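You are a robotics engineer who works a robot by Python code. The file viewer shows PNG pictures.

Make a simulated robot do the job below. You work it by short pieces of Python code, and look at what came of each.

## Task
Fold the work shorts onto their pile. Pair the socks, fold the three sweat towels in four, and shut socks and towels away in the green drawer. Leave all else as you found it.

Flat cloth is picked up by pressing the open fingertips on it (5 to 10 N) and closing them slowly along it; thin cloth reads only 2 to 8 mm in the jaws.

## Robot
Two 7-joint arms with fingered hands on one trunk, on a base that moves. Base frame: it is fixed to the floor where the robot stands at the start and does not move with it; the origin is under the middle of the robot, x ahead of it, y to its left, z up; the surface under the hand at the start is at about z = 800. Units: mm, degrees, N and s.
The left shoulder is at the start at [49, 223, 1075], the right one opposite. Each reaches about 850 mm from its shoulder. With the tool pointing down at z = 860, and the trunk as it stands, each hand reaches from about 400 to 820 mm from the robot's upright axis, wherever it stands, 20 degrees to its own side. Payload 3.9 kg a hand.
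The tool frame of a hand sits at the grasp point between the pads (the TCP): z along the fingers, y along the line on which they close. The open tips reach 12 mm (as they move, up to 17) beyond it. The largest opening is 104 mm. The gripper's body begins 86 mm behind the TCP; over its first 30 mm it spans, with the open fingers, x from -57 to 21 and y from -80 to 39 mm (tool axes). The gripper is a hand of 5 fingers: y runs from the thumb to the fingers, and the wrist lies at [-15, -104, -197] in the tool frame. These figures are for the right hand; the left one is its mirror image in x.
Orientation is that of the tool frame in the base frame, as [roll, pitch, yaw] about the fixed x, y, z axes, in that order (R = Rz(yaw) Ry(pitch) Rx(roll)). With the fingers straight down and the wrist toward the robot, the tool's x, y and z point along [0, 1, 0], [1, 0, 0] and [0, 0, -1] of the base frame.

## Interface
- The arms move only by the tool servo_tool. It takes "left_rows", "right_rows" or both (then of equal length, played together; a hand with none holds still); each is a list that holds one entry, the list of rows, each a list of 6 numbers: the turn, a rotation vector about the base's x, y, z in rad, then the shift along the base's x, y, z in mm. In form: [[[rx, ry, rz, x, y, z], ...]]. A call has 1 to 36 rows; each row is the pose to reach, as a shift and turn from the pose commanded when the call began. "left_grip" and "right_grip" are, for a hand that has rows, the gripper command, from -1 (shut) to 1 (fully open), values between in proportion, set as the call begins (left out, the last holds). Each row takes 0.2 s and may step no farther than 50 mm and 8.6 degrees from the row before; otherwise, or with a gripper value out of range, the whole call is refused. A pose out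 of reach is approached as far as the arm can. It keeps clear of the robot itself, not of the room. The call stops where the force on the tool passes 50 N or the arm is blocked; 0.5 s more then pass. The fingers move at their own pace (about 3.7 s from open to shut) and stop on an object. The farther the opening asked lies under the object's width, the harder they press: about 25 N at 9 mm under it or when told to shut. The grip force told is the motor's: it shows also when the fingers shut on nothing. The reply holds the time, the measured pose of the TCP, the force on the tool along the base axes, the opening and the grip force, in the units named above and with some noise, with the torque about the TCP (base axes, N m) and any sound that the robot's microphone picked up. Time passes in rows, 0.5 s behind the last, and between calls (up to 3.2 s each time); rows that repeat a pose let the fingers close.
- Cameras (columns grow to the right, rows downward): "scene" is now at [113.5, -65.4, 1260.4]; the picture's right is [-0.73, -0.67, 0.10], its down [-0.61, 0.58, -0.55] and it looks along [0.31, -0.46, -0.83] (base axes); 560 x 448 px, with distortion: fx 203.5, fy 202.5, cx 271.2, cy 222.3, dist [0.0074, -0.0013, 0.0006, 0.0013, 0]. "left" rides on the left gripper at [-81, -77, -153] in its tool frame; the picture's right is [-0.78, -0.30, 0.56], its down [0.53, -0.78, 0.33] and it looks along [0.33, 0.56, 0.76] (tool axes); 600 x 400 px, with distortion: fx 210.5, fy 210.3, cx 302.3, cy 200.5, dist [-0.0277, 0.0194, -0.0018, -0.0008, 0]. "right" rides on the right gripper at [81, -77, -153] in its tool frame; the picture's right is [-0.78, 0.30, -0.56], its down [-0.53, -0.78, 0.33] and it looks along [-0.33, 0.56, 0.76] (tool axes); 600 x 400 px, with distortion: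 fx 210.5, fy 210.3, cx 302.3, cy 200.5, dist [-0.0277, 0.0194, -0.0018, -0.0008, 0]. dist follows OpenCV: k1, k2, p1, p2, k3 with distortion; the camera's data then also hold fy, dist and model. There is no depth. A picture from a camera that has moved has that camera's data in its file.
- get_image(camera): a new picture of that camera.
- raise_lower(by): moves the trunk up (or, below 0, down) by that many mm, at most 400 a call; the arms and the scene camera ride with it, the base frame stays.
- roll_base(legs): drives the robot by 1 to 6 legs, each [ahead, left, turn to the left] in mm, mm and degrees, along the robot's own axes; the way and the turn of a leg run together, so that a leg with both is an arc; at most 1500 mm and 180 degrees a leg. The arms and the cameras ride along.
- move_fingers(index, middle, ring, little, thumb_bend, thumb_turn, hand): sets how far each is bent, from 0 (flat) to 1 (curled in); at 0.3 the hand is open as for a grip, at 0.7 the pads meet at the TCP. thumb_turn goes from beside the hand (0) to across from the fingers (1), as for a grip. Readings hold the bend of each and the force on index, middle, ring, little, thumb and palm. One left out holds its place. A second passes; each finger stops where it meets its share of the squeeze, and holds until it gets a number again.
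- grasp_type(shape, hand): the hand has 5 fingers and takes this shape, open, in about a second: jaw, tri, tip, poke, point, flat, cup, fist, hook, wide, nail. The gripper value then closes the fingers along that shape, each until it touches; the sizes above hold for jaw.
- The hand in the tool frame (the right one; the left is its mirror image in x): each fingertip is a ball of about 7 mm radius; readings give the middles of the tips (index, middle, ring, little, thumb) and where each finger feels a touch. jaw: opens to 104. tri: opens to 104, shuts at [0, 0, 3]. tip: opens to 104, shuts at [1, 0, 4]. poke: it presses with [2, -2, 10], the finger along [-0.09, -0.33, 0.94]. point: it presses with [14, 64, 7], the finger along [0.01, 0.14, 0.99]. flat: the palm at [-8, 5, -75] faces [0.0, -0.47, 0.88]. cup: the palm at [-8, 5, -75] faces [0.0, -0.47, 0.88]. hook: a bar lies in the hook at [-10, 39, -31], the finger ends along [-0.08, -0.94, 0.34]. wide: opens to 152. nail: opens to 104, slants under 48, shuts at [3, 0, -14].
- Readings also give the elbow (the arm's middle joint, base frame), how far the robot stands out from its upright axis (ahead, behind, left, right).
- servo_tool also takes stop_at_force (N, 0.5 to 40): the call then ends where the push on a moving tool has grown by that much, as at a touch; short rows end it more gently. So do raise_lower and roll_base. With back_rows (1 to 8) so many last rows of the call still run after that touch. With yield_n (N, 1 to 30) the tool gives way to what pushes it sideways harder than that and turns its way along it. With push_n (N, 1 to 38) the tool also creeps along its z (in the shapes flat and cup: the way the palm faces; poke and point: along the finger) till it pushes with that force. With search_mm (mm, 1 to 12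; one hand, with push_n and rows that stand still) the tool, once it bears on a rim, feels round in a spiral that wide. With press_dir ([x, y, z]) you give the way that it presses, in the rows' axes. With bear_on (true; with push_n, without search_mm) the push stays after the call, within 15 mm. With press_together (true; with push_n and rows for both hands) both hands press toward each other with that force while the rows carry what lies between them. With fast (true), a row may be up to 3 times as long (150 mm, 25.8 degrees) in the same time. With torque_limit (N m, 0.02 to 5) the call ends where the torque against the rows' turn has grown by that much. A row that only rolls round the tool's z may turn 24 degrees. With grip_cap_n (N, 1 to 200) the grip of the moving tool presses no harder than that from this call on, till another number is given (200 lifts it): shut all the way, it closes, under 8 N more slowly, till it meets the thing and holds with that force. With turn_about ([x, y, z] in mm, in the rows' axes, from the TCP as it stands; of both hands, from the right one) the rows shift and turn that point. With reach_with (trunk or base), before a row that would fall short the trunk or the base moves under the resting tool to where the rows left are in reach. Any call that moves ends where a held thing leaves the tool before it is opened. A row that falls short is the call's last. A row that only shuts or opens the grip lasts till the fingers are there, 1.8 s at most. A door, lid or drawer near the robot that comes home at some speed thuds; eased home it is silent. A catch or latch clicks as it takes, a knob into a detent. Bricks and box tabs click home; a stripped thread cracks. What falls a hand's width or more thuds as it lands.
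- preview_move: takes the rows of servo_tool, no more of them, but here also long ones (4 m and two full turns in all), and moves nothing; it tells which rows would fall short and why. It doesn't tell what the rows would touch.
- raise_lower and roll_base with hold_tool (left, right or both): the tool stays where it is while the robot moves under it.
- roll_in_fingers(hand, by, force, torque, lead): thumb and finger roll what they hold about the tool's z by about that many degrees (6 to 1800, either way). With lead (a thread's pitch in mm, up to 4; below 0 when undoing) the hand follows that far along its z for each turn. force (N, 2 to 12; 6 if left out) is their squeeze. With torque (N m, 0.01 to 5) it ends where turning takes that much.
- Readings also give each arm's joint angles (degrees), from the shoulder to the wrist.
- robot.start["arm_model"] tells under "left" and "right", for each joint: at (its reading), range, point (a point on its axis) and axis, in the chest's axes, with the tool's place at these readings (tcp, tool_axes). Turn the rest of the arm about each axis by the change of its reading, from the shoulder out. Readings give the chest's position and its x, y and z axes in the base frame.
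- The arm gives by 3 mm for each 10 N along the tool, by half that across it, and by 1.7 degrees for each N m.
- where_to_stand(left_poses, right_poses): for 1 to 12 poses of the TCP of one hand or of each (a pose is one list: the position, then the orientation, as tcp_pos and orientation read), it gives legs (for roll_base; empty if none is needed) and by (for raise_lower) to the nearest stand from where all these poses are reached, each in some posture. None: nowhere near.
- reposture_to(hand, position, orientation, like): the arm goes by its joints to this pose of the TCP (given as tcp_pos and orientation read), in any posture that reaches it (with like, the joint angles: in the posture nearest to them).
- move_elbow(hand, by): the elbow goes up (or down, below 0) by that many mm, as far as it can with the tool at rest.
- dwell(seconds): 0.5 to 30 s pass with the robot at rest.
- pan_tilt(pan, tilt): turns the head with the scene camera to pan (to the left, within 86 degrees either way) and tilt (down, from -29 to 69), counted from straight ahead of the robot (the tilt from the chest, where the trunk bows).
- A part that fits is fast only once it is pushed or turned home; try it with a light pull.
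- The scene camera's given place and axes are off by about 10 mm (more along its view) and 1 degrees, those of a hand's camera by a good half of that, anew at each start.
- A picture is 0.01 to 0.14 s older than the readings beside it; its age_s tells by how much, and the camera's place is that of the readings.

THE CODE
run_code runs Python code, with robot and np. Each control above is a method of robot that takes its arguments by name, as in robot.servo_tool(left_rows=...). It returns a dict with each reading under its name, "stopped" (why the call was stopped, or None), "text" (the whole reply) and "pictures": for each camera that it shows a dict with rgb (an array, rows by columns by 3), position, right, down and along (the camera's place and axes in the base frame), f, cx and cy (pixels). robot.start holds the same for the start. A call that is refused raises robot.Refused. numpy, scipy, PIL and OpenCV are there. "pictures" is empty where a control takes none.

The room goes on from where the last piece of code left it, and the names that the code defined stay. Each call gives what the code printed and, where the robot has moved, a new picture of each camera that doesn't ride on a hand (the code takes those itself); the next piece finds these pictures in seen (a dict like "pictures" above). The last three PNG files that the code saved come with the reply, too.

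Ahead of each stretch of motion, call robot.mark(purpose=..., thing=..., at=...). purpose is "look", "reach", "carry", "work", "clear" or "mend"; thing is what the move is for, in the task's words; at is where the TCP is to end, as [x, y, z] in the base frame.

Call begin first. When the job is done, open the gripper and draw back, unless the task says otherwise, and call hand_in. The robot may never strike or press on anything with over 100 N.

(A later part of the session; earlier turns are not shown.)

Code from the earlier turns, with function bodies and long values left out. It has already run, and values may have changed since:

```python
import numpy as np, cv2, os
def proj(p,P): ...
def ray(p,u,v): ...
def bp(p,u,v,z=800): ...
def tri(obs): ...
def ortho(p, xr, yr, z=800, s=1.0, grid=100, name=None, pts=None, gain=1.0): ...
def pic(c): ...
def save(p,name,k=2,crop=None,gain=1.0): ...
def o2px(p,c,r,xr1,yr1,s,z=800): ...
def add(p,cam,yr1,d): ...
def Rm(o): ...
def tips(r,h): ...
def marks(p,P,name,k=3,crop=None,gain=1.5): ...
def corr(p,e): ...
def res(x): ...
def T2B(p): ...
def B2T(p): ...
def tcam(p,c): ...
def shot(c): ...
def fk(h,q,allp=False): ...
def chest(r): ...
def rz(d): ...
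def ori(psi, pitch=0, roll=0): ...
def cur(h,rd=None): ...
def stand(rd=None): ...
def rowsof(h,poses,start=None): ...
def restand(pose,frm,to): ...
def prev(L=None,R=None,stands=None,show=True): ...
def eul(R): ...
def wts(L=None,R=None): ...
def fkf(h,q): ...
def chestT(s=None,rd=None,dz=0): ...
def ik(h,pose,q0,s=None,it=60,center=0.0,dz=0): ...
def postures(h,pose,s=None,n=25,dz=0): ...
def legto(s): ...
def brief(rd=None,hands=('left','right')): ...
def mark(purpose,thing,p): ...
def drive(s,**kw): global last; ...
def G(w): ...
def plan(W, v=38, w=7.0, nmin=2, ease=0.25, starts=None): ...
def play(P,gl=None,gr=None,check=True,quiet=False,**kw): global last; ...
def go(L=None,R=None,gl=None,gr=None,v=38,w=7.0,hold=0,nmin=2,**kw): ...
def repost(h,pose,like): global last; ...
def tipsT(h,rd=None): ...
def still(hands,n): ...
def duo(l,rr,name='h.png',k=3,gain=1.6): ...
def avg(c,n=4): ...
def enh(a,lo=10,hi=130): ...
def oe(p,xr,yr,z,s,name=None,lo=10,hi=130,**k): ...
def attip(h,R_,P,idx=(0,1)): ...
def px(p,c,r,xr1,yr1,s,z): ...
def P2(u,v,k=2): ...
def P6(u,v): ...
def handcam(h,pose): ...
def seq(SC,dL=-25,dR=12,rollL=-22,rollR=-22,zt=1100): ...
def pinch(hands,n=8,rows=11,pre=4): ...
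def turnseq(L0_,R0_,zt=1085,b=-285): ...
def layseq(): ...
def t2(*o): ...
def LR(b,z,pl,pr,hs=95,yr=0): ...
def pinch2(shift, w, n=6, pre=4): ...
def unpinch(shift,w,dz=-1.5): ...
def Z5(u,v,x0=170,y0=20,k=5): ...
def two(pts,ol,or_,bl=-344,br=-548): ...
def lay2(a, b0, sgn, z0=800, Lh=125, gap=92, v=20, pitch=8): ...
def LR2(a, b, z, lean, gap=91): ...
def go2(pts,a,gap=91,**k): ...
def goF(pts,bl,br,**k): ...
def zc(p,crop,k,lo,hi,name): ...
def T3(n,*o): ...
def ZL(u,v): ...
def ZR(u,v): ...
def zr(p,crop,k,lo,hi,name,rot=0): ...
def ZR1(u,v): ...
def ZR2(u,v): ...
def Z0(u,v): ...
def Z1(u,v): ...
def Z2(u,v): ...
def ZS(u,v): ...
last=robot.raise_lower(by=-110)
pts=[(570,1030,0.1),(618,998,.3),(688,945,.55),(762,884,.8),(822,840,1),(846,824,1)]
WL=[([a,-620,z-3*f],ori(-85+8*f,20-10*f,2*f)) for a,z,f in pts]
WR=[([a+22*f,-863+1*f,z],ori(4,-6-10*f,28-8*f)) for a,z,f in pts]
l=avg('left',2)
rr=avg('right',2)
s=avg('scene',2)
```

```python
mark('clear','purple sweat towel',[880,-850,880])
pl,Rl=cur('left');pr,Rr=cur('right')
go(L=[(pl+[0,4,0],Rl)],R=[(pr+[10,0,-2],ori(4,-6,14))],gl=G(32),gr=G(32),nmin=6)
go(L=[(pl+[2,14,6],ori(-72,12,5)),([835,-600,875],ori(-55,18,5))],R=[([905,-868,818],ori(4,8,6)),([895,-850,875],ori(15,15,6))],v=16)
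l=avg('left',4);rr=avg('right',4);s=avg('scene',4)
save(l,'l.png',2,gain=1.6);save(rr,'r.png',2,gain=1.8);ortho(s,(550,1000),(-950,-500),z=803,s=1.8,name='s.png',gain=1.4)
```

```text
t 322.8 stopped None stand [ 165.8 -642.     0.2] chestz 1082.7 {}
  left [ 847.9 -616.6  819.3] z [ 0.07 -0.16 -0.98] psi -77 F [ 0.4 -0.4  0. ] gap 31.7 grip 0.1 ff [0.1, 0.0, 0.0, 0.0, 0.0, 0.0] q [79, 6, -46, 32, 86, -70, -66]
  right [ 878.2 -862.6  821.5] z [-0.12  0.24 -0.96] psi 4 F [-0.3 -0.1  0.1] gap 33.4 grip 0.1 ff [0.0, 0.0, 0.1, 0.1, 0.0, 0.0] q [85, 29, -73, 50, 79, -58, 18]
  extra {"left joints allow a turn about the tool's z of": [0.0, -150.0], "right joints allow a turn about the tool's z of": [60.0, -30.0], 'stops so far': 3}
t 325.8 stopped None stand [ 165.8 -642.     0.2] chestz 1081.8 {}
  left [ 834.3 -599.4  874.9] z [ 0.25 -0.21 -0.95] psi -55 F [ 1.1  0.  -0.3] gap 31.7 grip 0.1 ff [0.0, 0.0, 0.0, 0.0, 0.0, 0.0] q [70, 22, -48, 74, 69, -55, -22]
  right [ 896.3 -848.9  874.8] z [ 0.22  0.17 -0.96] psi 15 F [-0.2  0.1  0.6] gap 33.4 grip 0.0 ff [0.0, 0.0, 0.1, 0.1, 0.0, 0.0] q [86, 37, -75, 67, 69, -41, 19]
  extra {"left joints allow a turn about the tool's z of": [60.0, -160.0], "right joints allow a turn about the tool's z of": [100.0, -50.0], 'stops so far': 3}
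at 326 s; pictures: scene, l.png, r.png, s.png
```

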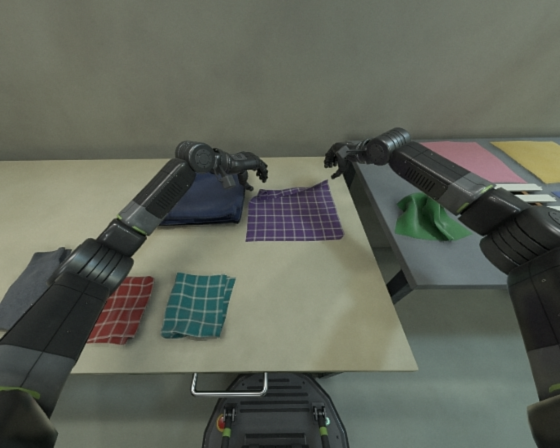

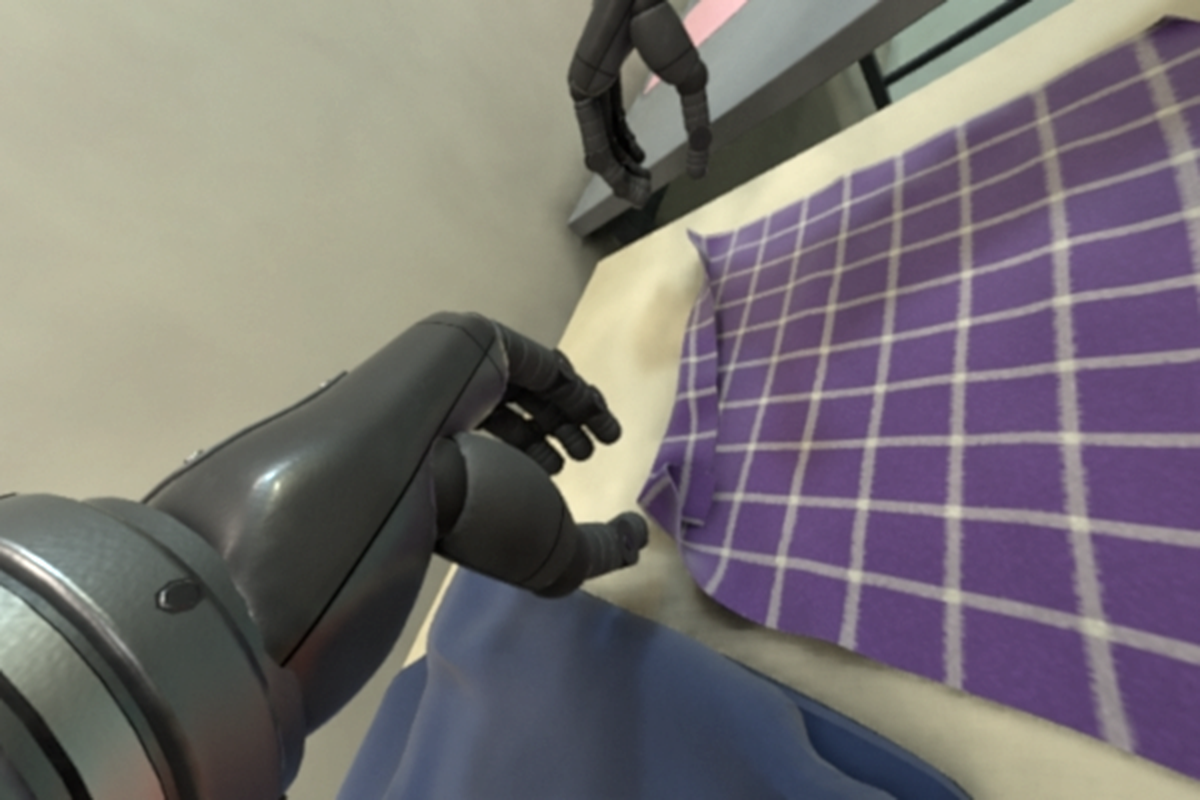

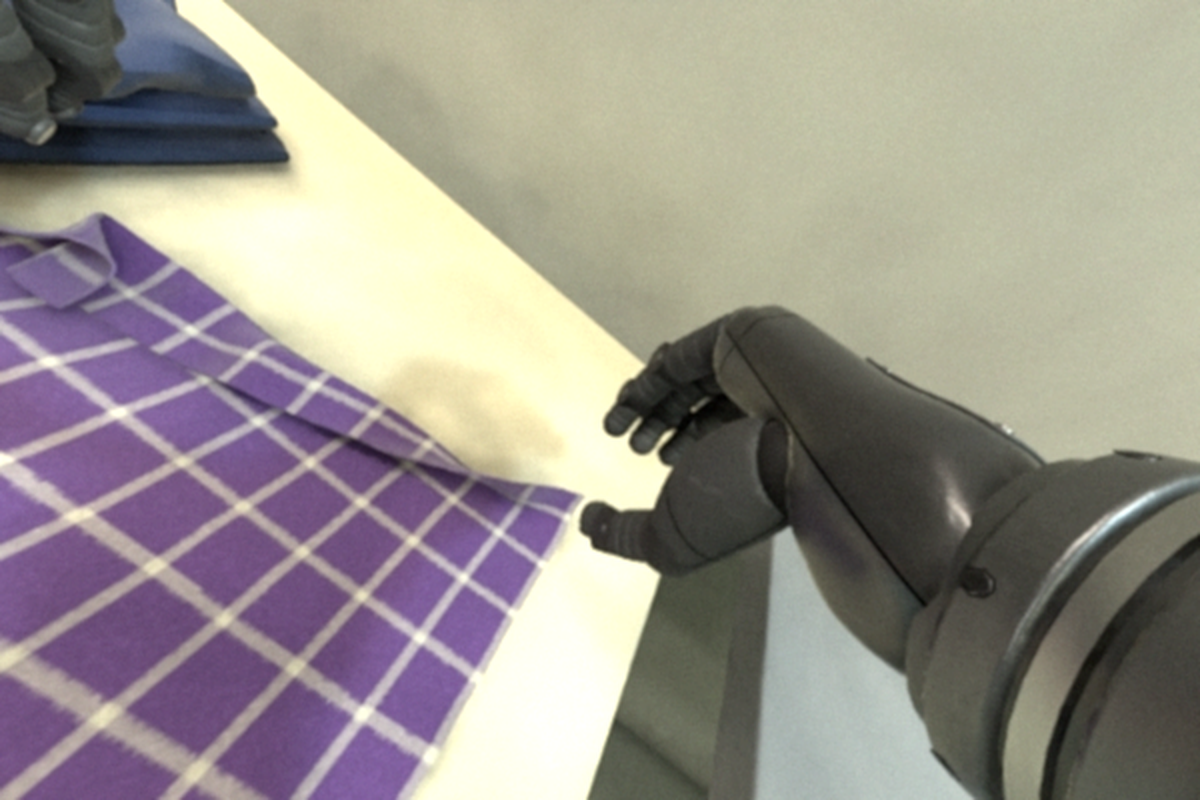

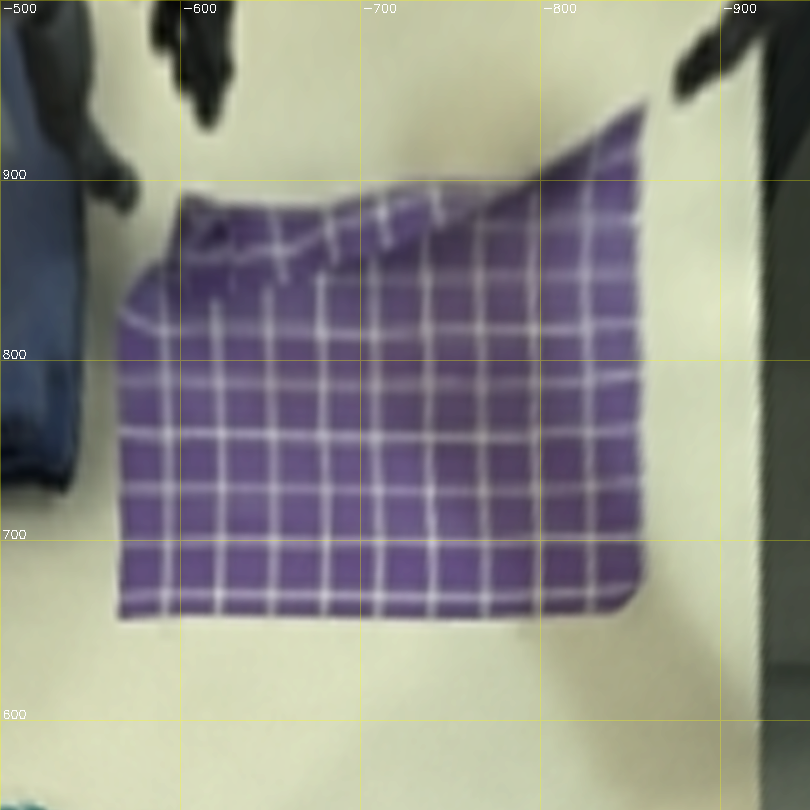

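```python
l=avg('left',8);rr=avg('right',8)
zr(rr,(0,90,130,200),8,20,130,'r1.png')
zr(l,(305,190,395,320),8,20,130,'l.png')
print(l['position'].round(),rr['position'].round())
```

```text
[ 695. -557.  988.] [ 765. -815. 1006.]
at 326 s; pictures: r1.png, l.png
```

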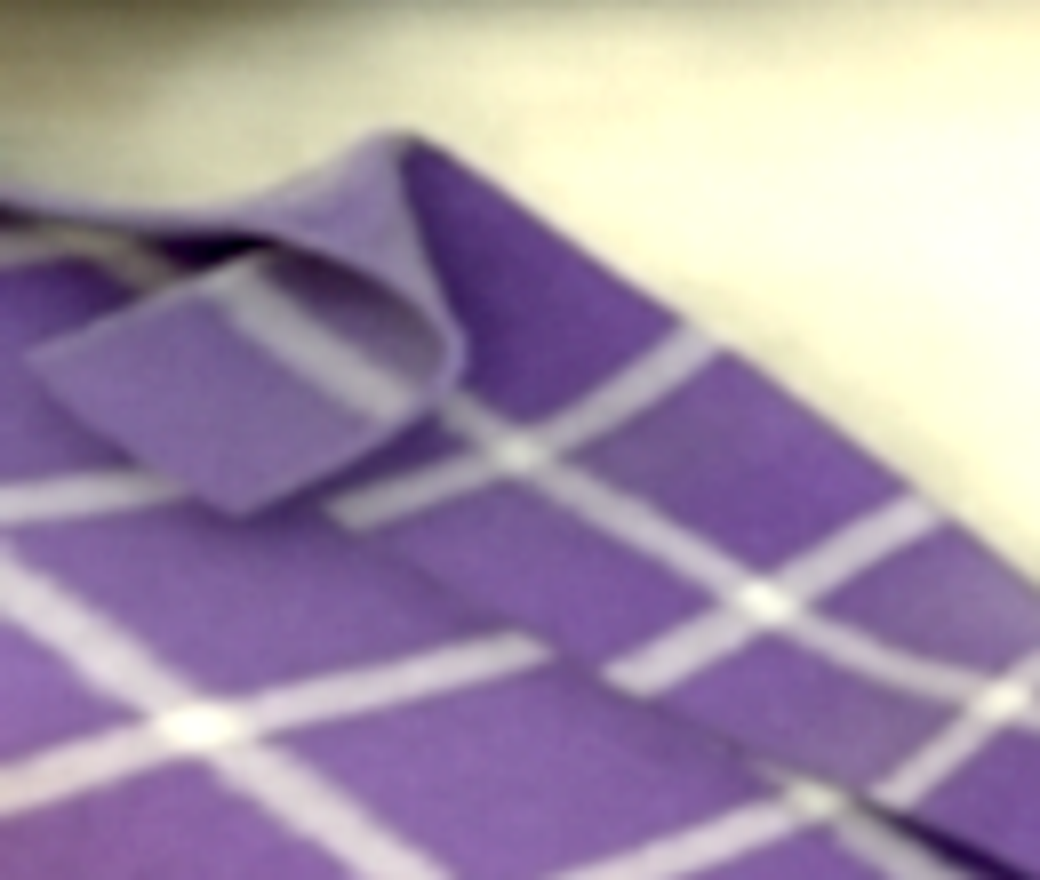

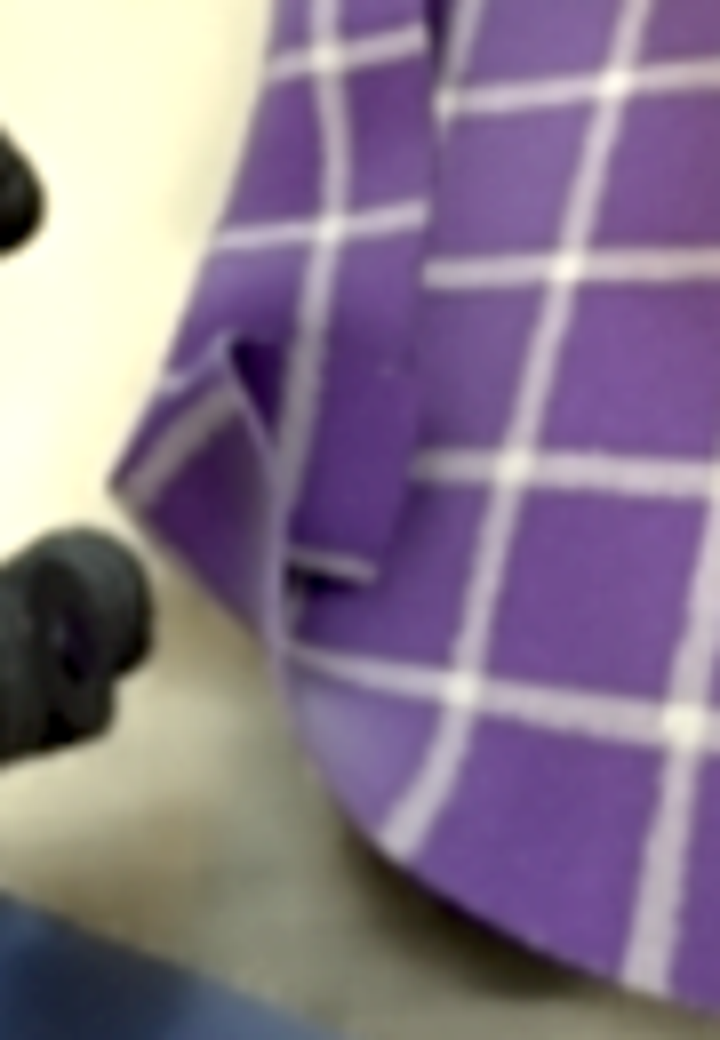

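```python
def ZR(u,v): return (rr,u/8-.5,90+v/8-.5)
def ZL(u,v): return (l,305+u/8-.5,190+v/8-.5)
T3('A',ZL(388,372),ZR(237,518))
T3('hinge near',ZL(372,572),ZR(28,360))
T3('curl',ZL(230,340),ZR(462,345))
T3('outer',ZL(110,485),ZR(405,133))
T3('wall',ZL(275,480),ZR(250,215))
T3('x1',ZL(330,228),ZR(763,603))
T3('x2',ZL(325,58),ZR(1003,697))
T3('e1',ZL(425,213),ZR(625,685))
T3('e2',ZL(425,40),ZR(890,805))
T3('f1',ZL(218,240),ZR(925,505))
T3('body',ZL(565,268),ZR(197,727))
T3('leftedge',ZL(395,855),ZR(0,190))
print(t2((l,688,230),(rr,580,496)),t2((l,714,335),(rr,285,410)),t2((l,712,300),(rr,410,455)))
print([bp(l,u/2,v/2,802).round() for u,v in((1165,18),(1200,25),(1140,40),(705,590),(770,625))])
print(tipsT('left').round(),tipsT('right').round())
```

```text
A [ 839. -634.  806.] [2.2 2.2]
hinge near [ 840. -607.  800.] [0.2 0.2]
curl [ 858. -632.  820.] [1. 1.]
outer [ 870. -607.  823.] [0.1 0.1]
wall [ 852. -613.  817.] [4.1 4.1]
x1 [ 863. -659.  803.] [0.1 0.1]
x2 [ 867. -686.  811.] [0.2 0.2]
e1 [ 847. -662.  801.] [0.2 0.2]
e2 [ 852. -690.  806.] [0.2 0.2]
f1 [ 882. -655.  806.] [0.4 0.4]
body [ 822. -653.  801.] [0.3 0.3]
leftedge [ 849. -573.  783.] [9.2 9.2]
([914.0, -851.0, 826.0], [0.1, 0.1]) ([853.0, -723.0, 821.0], [0.3, 0.3]) ([877.0, -770.0, 810.0], [1.3, 1.3])
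[array([ 669., -865.,  802.]), array([ 663., -848.,  802.]), array([ 675., -858.,  802.]), array([ 826., -574.,  802.]), array([ 791., -568.,  802.])]
[[ 843. -622.  877.]
 [ 857. -613.  879.]
 [ 868. -602.  885.]
 [ 879. -591.  897.]
 [ 822. -581.  865.]] [[ 917. -837.  878.]
 [ 921. -853.  875.]
 [ 926. -869.  878.]
 [ 929. -885.  888.]
 [ 875. -855.  866.]]
at 326 s; pictures: none, as the robot has not moved
```

```python
def atI(R_,P,t=(-6.5,5,5.4)): return (np.asarray(P,float)-R_@np.array(t),R_)
RS=ori(-68,3,9)
mark('work','purple sweat towel (smooth corner)',[846,-570,817])
go(L=[atI(RS,[842,-632,850]),atI(RS,[844,-634,826])],R=[([820,-780,850],ori(35,8,0)),([758,-712,819],ori(48,2,0))],gl=-1,v=26)
play(still(['right'],4),push_n=4,check=False)
go(L=[atI(RS,[844,-630,812.5]),atI(RS,[845,-605,812]),atI(RS,[846,-576,811])],v=10)
print(tipsT('left').round(1))
l=avg('left',3);rr=avg('right',3)
save(l,'l.png',4,crop=(220,130,450,350),gain=1.7);save(rr,'r.png',3,crop=(60,0,400,260),gain=1.7)
```

```text
t 328.3 stopped None stand [ 165.8 -642.     0.2] chestz 1082.3 {}
  left [ 847.6 -627.2  831.8] z [ 0.16  0.02 -0.99] psi -68 F [ 0.9  0.2 -0.1] gap 0.0 grip 24.9 ff [0.0, 0.0, 0.1, 0.0, 0.0, 0.1] q [78, 9, -54, 51, 72, -64, -42]
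  right [ 756.9 -712.1  819. ] z [ 0.02  0.02 -1.  ] psi 48 F [-0.4  0.3  0.4] gap 33.4 grip 0.0 ff [0.0, 0.0, 0.1, 0.0, 0.0, 0.0] q [84, 34, -81, 86, 76, -52, 5]
  extra {"left joints allow a turn about the tool's z of": [20.0, -130.0], "right joints allow a turn about the tool's z of": [150.0, -80.0], 'stops so far': 3}
t 329.4 stopped None stand [ 165.8 -642.     0.2] chestz 1082.3 {}
  right [ 757.1 -712.5  813.7] z [ 0.02  0.02 -1.  ] psi 48 F [-0.4  0.2  0.5] gap 33.4 grip 0.0 ff [0.0, 0.0, 0.1, 0.1, 0.0, 0.0] q [84, 34, -81, 86, 75, -52, 5]
  extra {'left_mean force': [0.75, 0.13, 0.04], 'right_mean force': [-0.3, 0.35, 0.32], "right joints allow a turn about the tool's z of": [150.0, -80.0], 'stops so far': 3}
t 331.6 stopped None stand [ 165.8 -642.     0.2] chestz 1082.3 {}
  left [ 849.4 -568.6  817. ] z [ 0.17  0.01 -0.99] psi -68 F [ 0.7 -0.3  0. ] gap 0.0 grip 25.1 ff [0.1, 0.1, 0.1, 0.0, 0.1, 0.0] q [75, 16, -52, 54, 75, -65, -47]
  extra {"left joints allow a turn about the tool's z of": [20.0, -150.0], 'stops so far': 3}
[[ 846.4 -573.1  812.3]
 [ 862.1 -566.5  816.6]
 [ 874.1 -557.5  820.6]
 [ 886.2 -555.2  835.6]
 [ 851.4 -568.1  815.4]]
at 332 s; pictures: scene, l.png, r.png
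```

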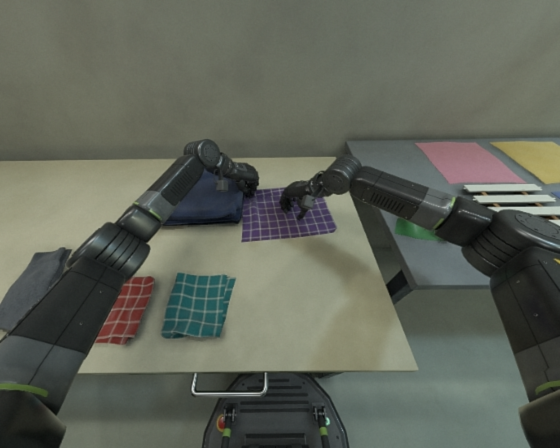

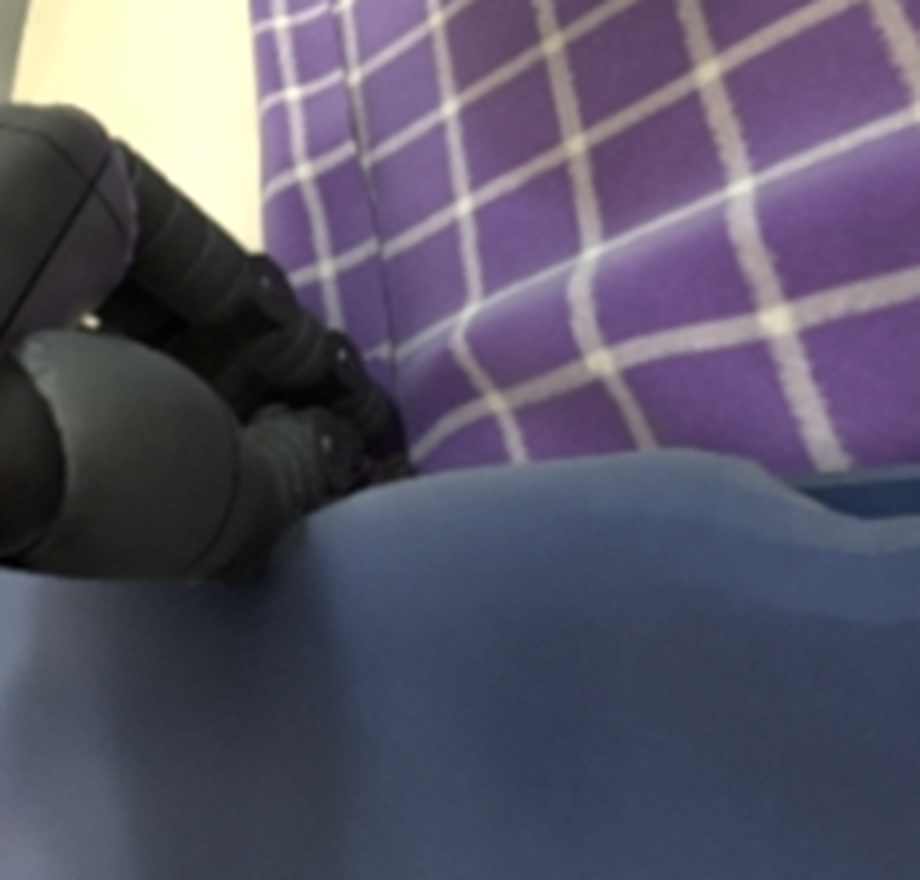

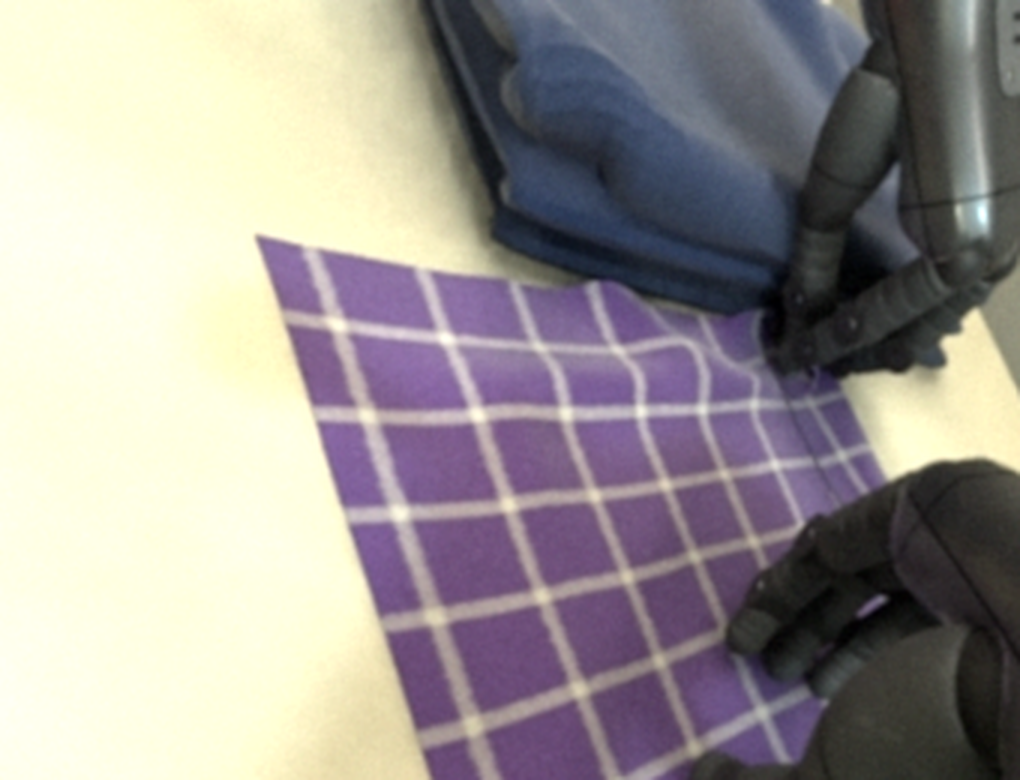

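```python
play(still(['right'],6),push_n=5,check=False)
mark('work','purple sweat towel (smooth corner)',[820,-600,845])
go(L=[atI(RS,[842,-577,835]),atI(ori(-55,12,10),[815,-600,845])],v=16)
l=avg('left',6);rr=avg('right',6);s=avg('scene',4)
save(l,'l.png',5,crop=(250,130,450,330),gain=1.7);save(rr,'r.png',6,crop=(230,60,400,200),gain=1.9);ortho(s,(550,1000),(-950,-500),z=803,s=1.8,name='s.png',gain=1.4)
```

```text
t 333.1 stopped None stand [ 165.8 -642.     0.2] chestz 1082.4 {}
  right [ 757.2 -712.2  813.5] z [ 0.02  0.02 -1.  ] psi 48 F [-1.3 -0.3  6.6] gap 30.7 grip 0.1 ff [0.0, 0.0, 0.1, 0.0, 0.0, 0.1] q [83, 33, -81, 86, 75, -52, 4]
  extra {'left_mean force': [0.7, -0.24, -0.16], 'right_mean force': [-1.05, 0.03, 4.81], "right joints allow a turn about the tool's z of": [160.0, -80.0], 'stops so far': 3}
t 334.4 stopped None stand [ 165.8 -642.     0.2] chestz 1082.0 {}
  left [ 815.3 -591.4  850.6] z [ 0.26 -0.06 -0.96] psi -55 F [ 0.9  0.5 -0.3] gap 0.0 grip 10.2 ff [0.1, 0.0, 0.0, 0.1, 0.0, 0.1] q [70, 24, -54, 80, 60, -57, -14]
  extra {"left joints allow a turn about the tool's z of": [70.0, -160.0], 'stops so far': 3}
at 335 s; pictures: scene, l.png, r.png, s.png
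```

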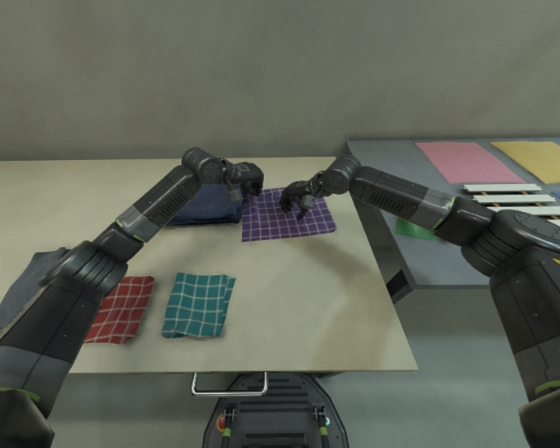

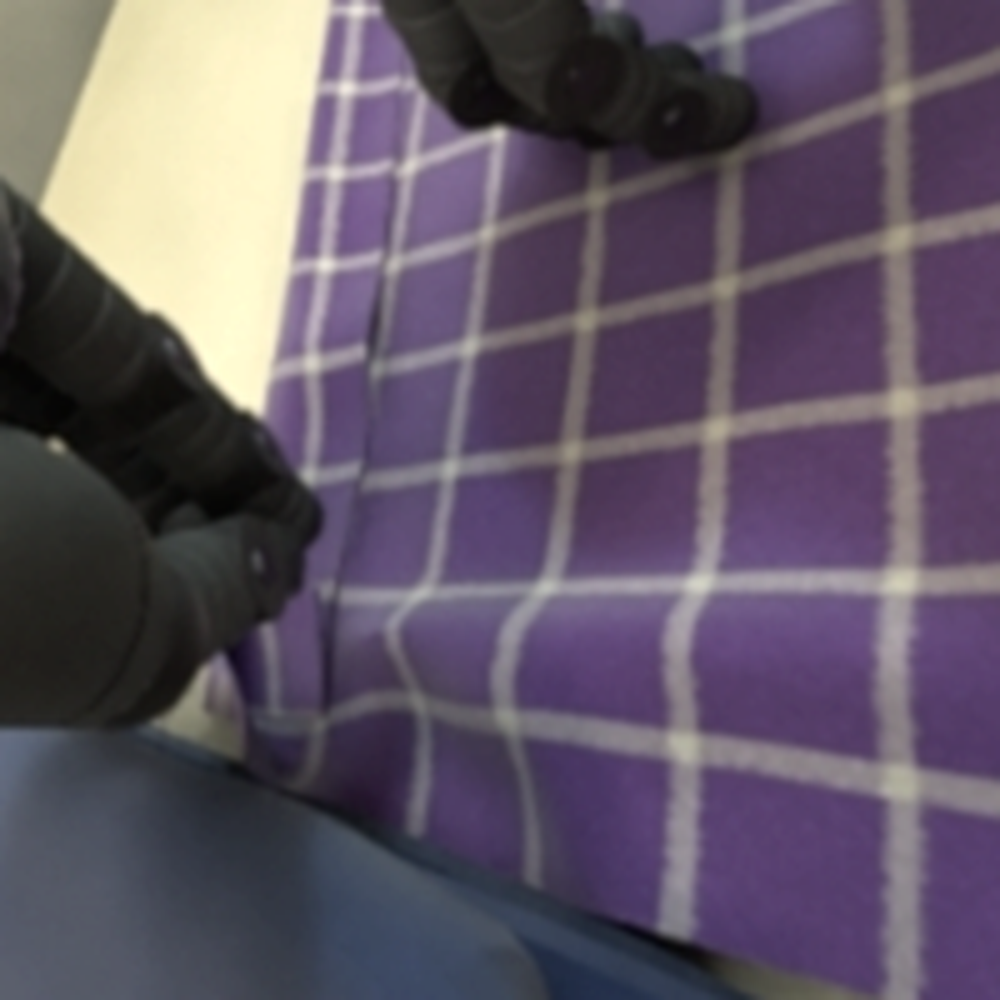

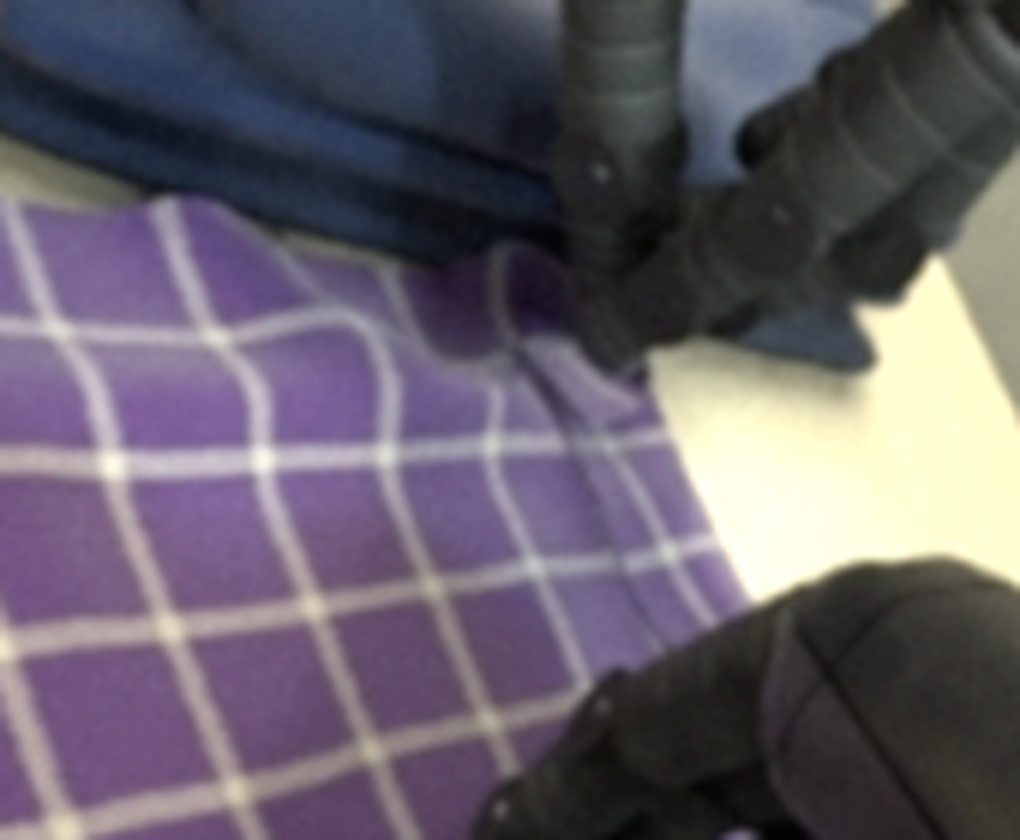

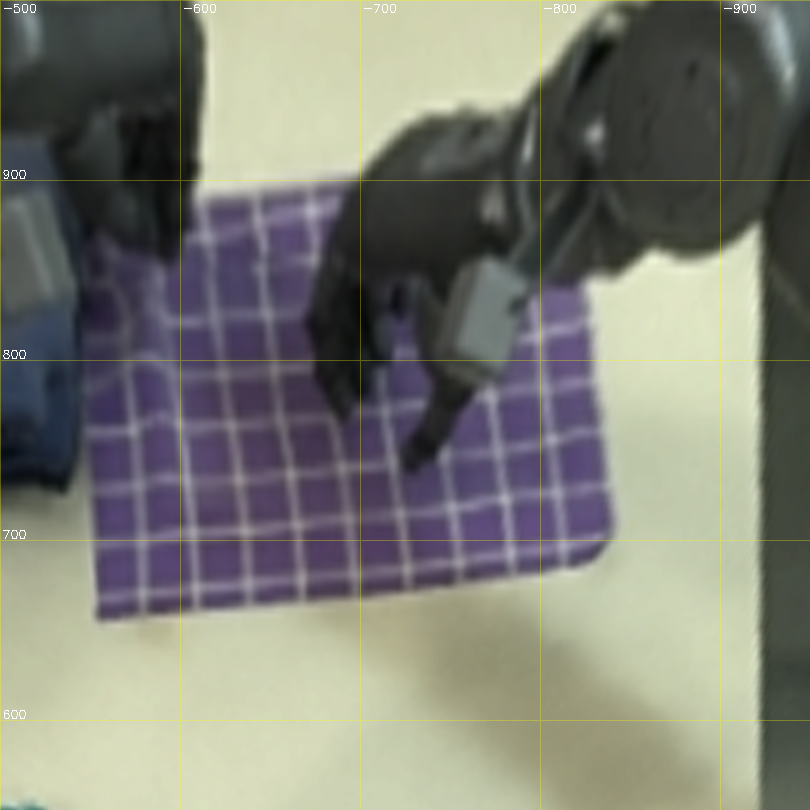

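```python
pr,Rr=cur('right')
mark('mend','purple sweat towel (slide clear of the pile)',pr+[-105,-40,0])
go(R=[(pr+[-40,-30,0],rz(-4)@Rr),(pr+[-105,-40,0],rz(-7)@Rr)],v=16,push_n=4,check=False)
l=avg('left',6);rr=avg('right',6);s=avg('scene',4)
save(l,'l.png',2,gain=1.7);save(rr,'r.png',6,crop=(230,60,400,200),gain=1.9);ortho(s,(500,950),(-950,-500),z=803,s=1.8,name='s.png',gain=1.4)
```

```text
t 336.8 stopped None stand [ 165.8 -642.     0.2] chestz 1082.0 {}
  right [ 653.1 -752.5  812.9] z [ 0.03  0.02 -1.  ] psi 41 F [ 0.9 -0.2  6.3] gap 33.4 grip 0.0 ff [0.0, 0.1, 0.0, 0.0, 0.0, 0.0] q [79, 49, -80, 115, 60, -56, 28]
  extra {"right joints allow a turn about the tool's z of": [140.0, -190.0], 'stops so far': 3}
at 337 s; pictures: scene, l.png, r.png, s.png
```

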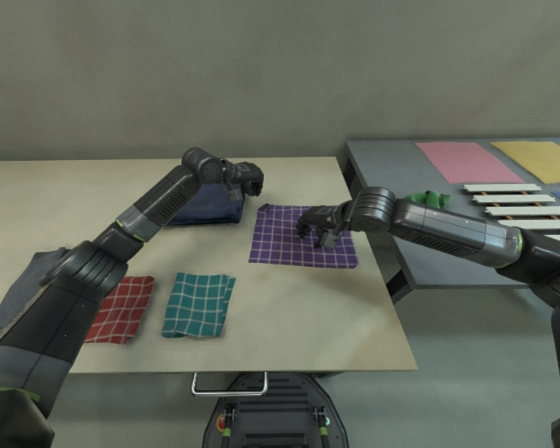

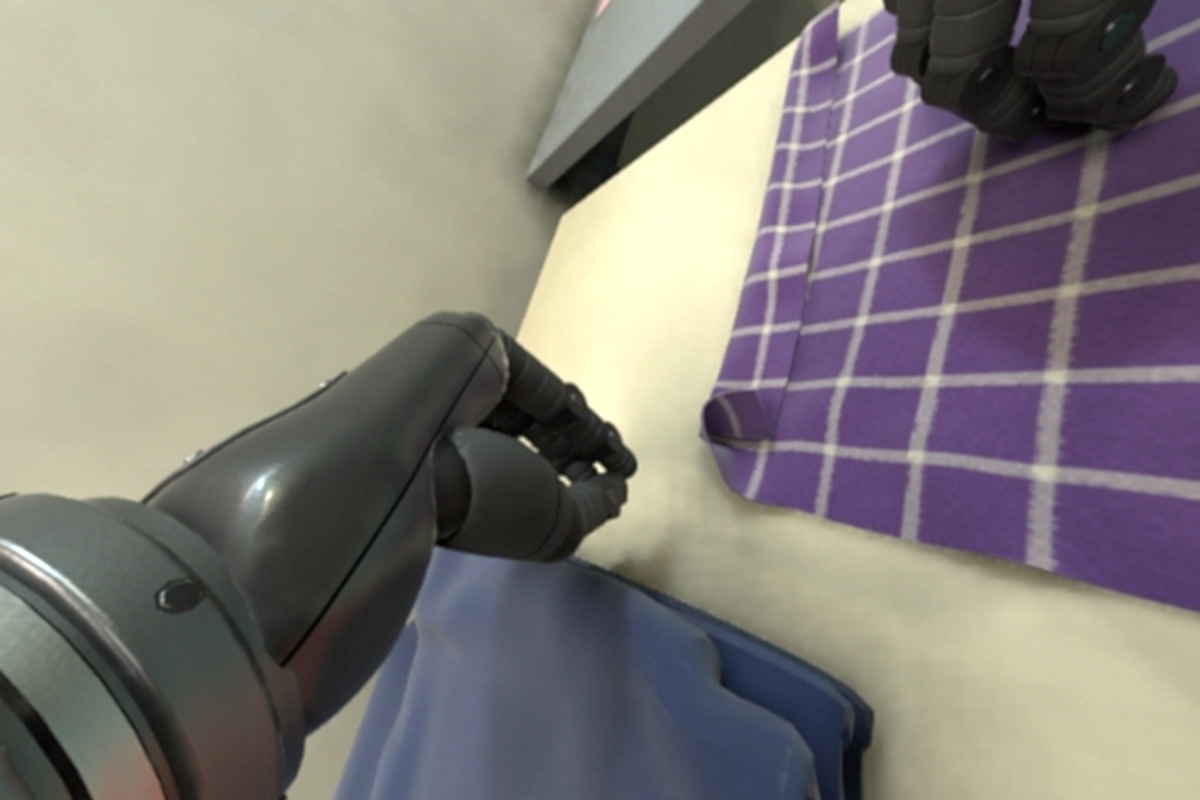

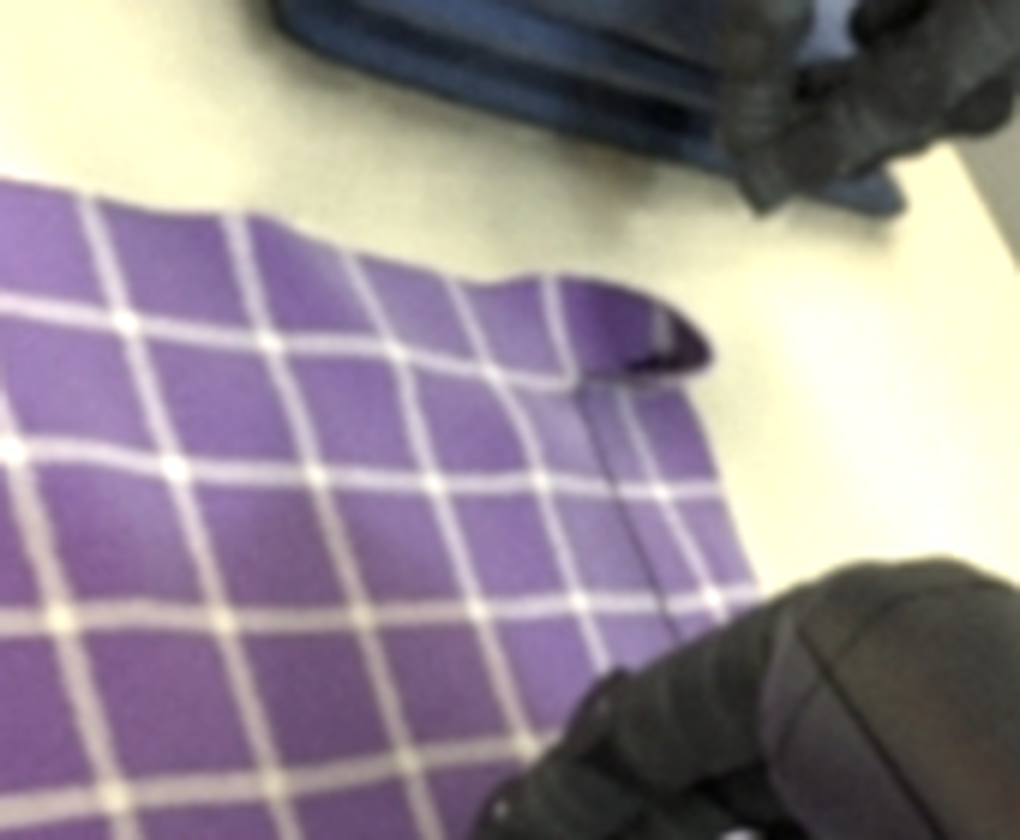

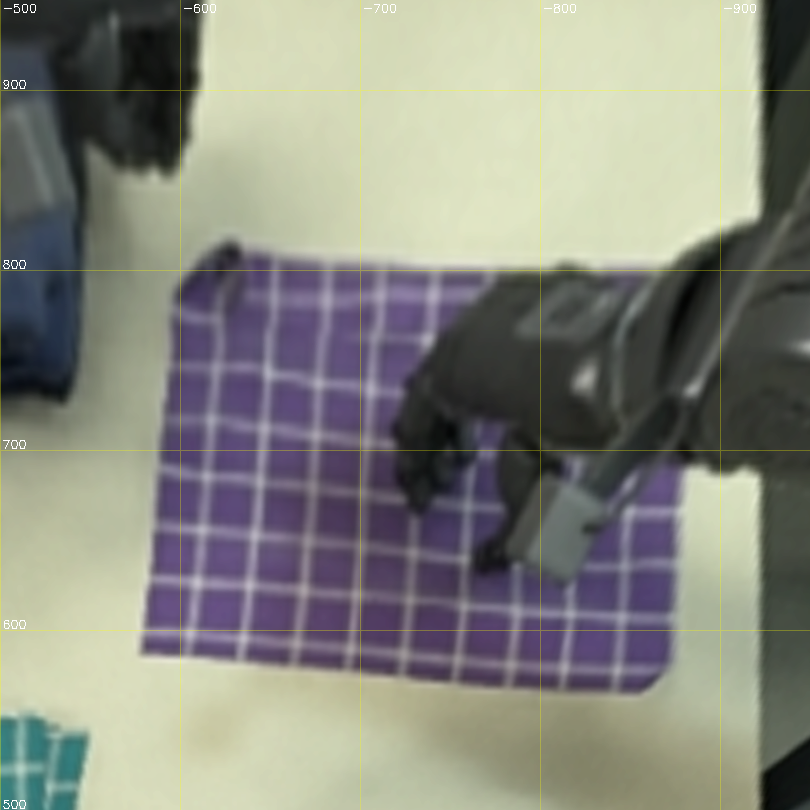

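```python
def ZR(u,v): return (rr,230+u/6-.5,60+v/6-.5)
def ZL(u,v): return (l,u/2-.5,v/2-.5)
T3('A',ZL(757,388),ZR(575,383))
T3('foot',ZL(775,440),ZR(578,390))
T3('top far',ZL(704,408),ZR(712,358))
T3('x',ZL(767,328),ZR(712,602))
T3('x0',ZL(757,386),ZR(660,492))
T3('ledge',ZL(750,498),ZR(550,275))
print([bp(l,u/2,v/2,803).round() for u,v in((790,380),(802,325),(812,228),(828,140),(838,60),(718,385),(745,282),(770,185),(793,72))])
save(l,'l.png',7,crop=(330,150,430,270),gain=1.9)
print(last['left_fingertips'],last['left_finger_gap'])
```

```text
A [ 763. -637.  818.] [10.6 10.6]
foot [ 772. -627.  801.] [0.4 0.4]
top far [ 795. -633.  823.] [1.7 1.7]
x [ 783. -684.  803.] [1.8 1.8]
x0 [ 785. -654.  801.] [1. 1.]
ledge [ 776. -599.  806.] [0.9 0.9]
[array([ 768., -654.,  803.]), array([ 766., -682.,  803.]), array([ 768., -740.,  803.]), array([ 766., -800.,  803.]), array([ 767., -864.,  803.]), array([ 807., -656.,  803.]), array([ 803., -719.,  803.]), array([ 799., -787.,  803.]), array([ 797., -884.,  803.])]
[[-7.1, 3.8, 4.0], [11.5, 2.9, 3.8], [27.8, 2.5, 0.8], [42.3, 5.1, -11.6], [0.5, -4.1, 1.5]] 0.0
at 337 s; pictures: l.png
```

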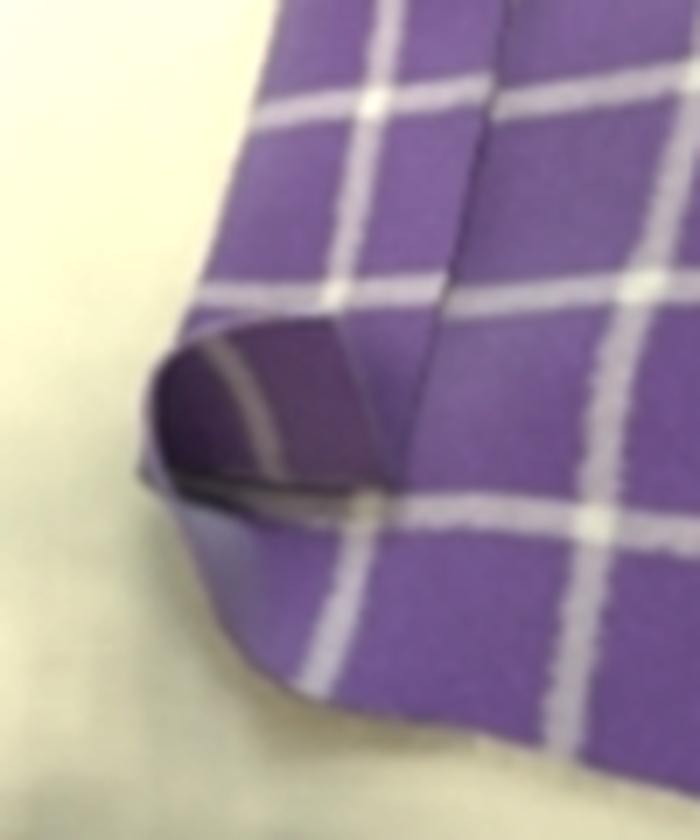

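```python
RS=ori(-55,8,6);tI=(-7,4,4.3)
mark('work','purple sweat towel (smooth corner)',[812,-700,815])
go(L=[atI(RS,[765,-612,845],tI),atI(RS,[748,-619,820],tI),atI(RS,[765,-620,811],tI),atI(RS,[800,-620,810.5],tI),atI(RS,[846,-617,810.5],tI)],v=16)
print(tipsT('left').round(1))
l=avg('left',3);rr=avg('right',3)
save(l,'l.png',4,crop=(220,100,450,330),gain=1.7);save(rr,'r.png',6,crop=(230,60,400,200),gain=1.9)
```

```text
t 339.8 stopped None stand [ 165.8 -642.     0.2] chestz 1082.0 {}
  left [ 848.8 -609.6  815.5] z [ 0.16 -0.06 -0.98] psi -55 F [ 0.7  0.2 -0.1] gap 0.0 grip 19.3 ff [0.0, 0.0, 0.1, 0.1, 0.1, 0.0] q [73, 15, -53, 60, 66, -57, -25]
  extra {"left joints allow a turn about the tool's z of": [30.0, -130.0], 'stops so far': 3}
[[ 844.4 -614.3  810.7]
 [ 861.7 -607.2  813.8]
 [ 870.6 -593.6  818.3]
 [ 883.  -587.4  832.1]
 [ 851.9 -608.2  815.4]]
at 340 s; pictures: scene, l.png, r.png
```

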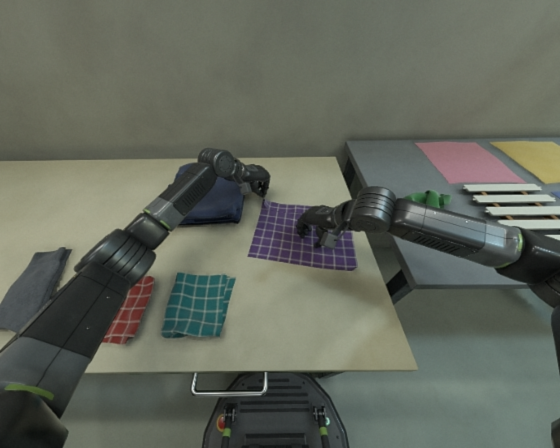

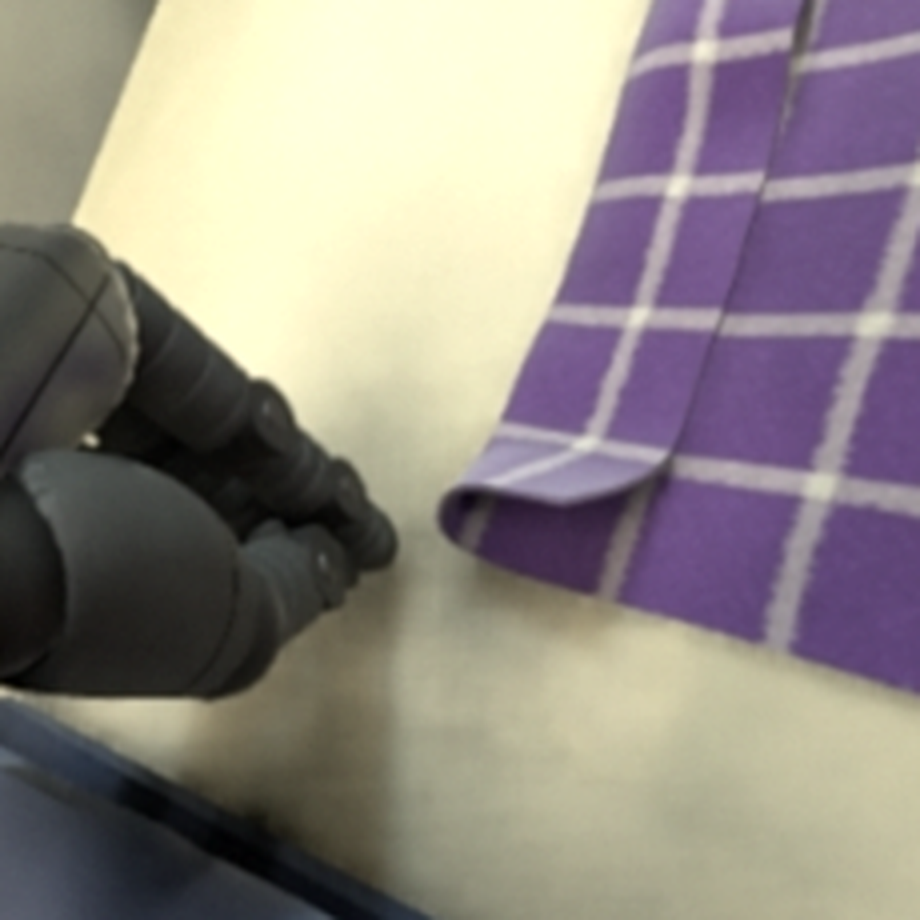

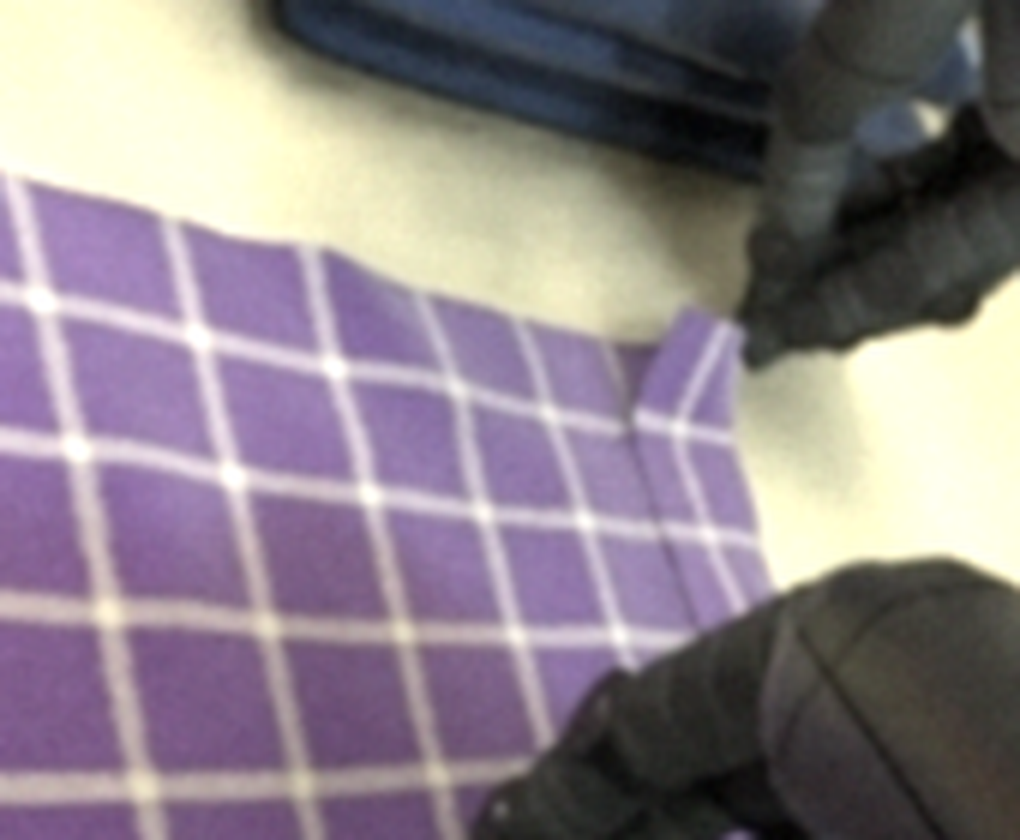

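```python
l=avg('left',6);rr=avg('right',6);s=avg('scene',4)
save(l,'l.png',2,gain=1.6);save(rr,'r.png',2,gain=1.7);ortho(s,(500,950),(-950,-500),z=803,s=1.8,name='s.png',gain=1.4)
```

```text
at 340 s; pictures: l.png, r.png, s.png
```

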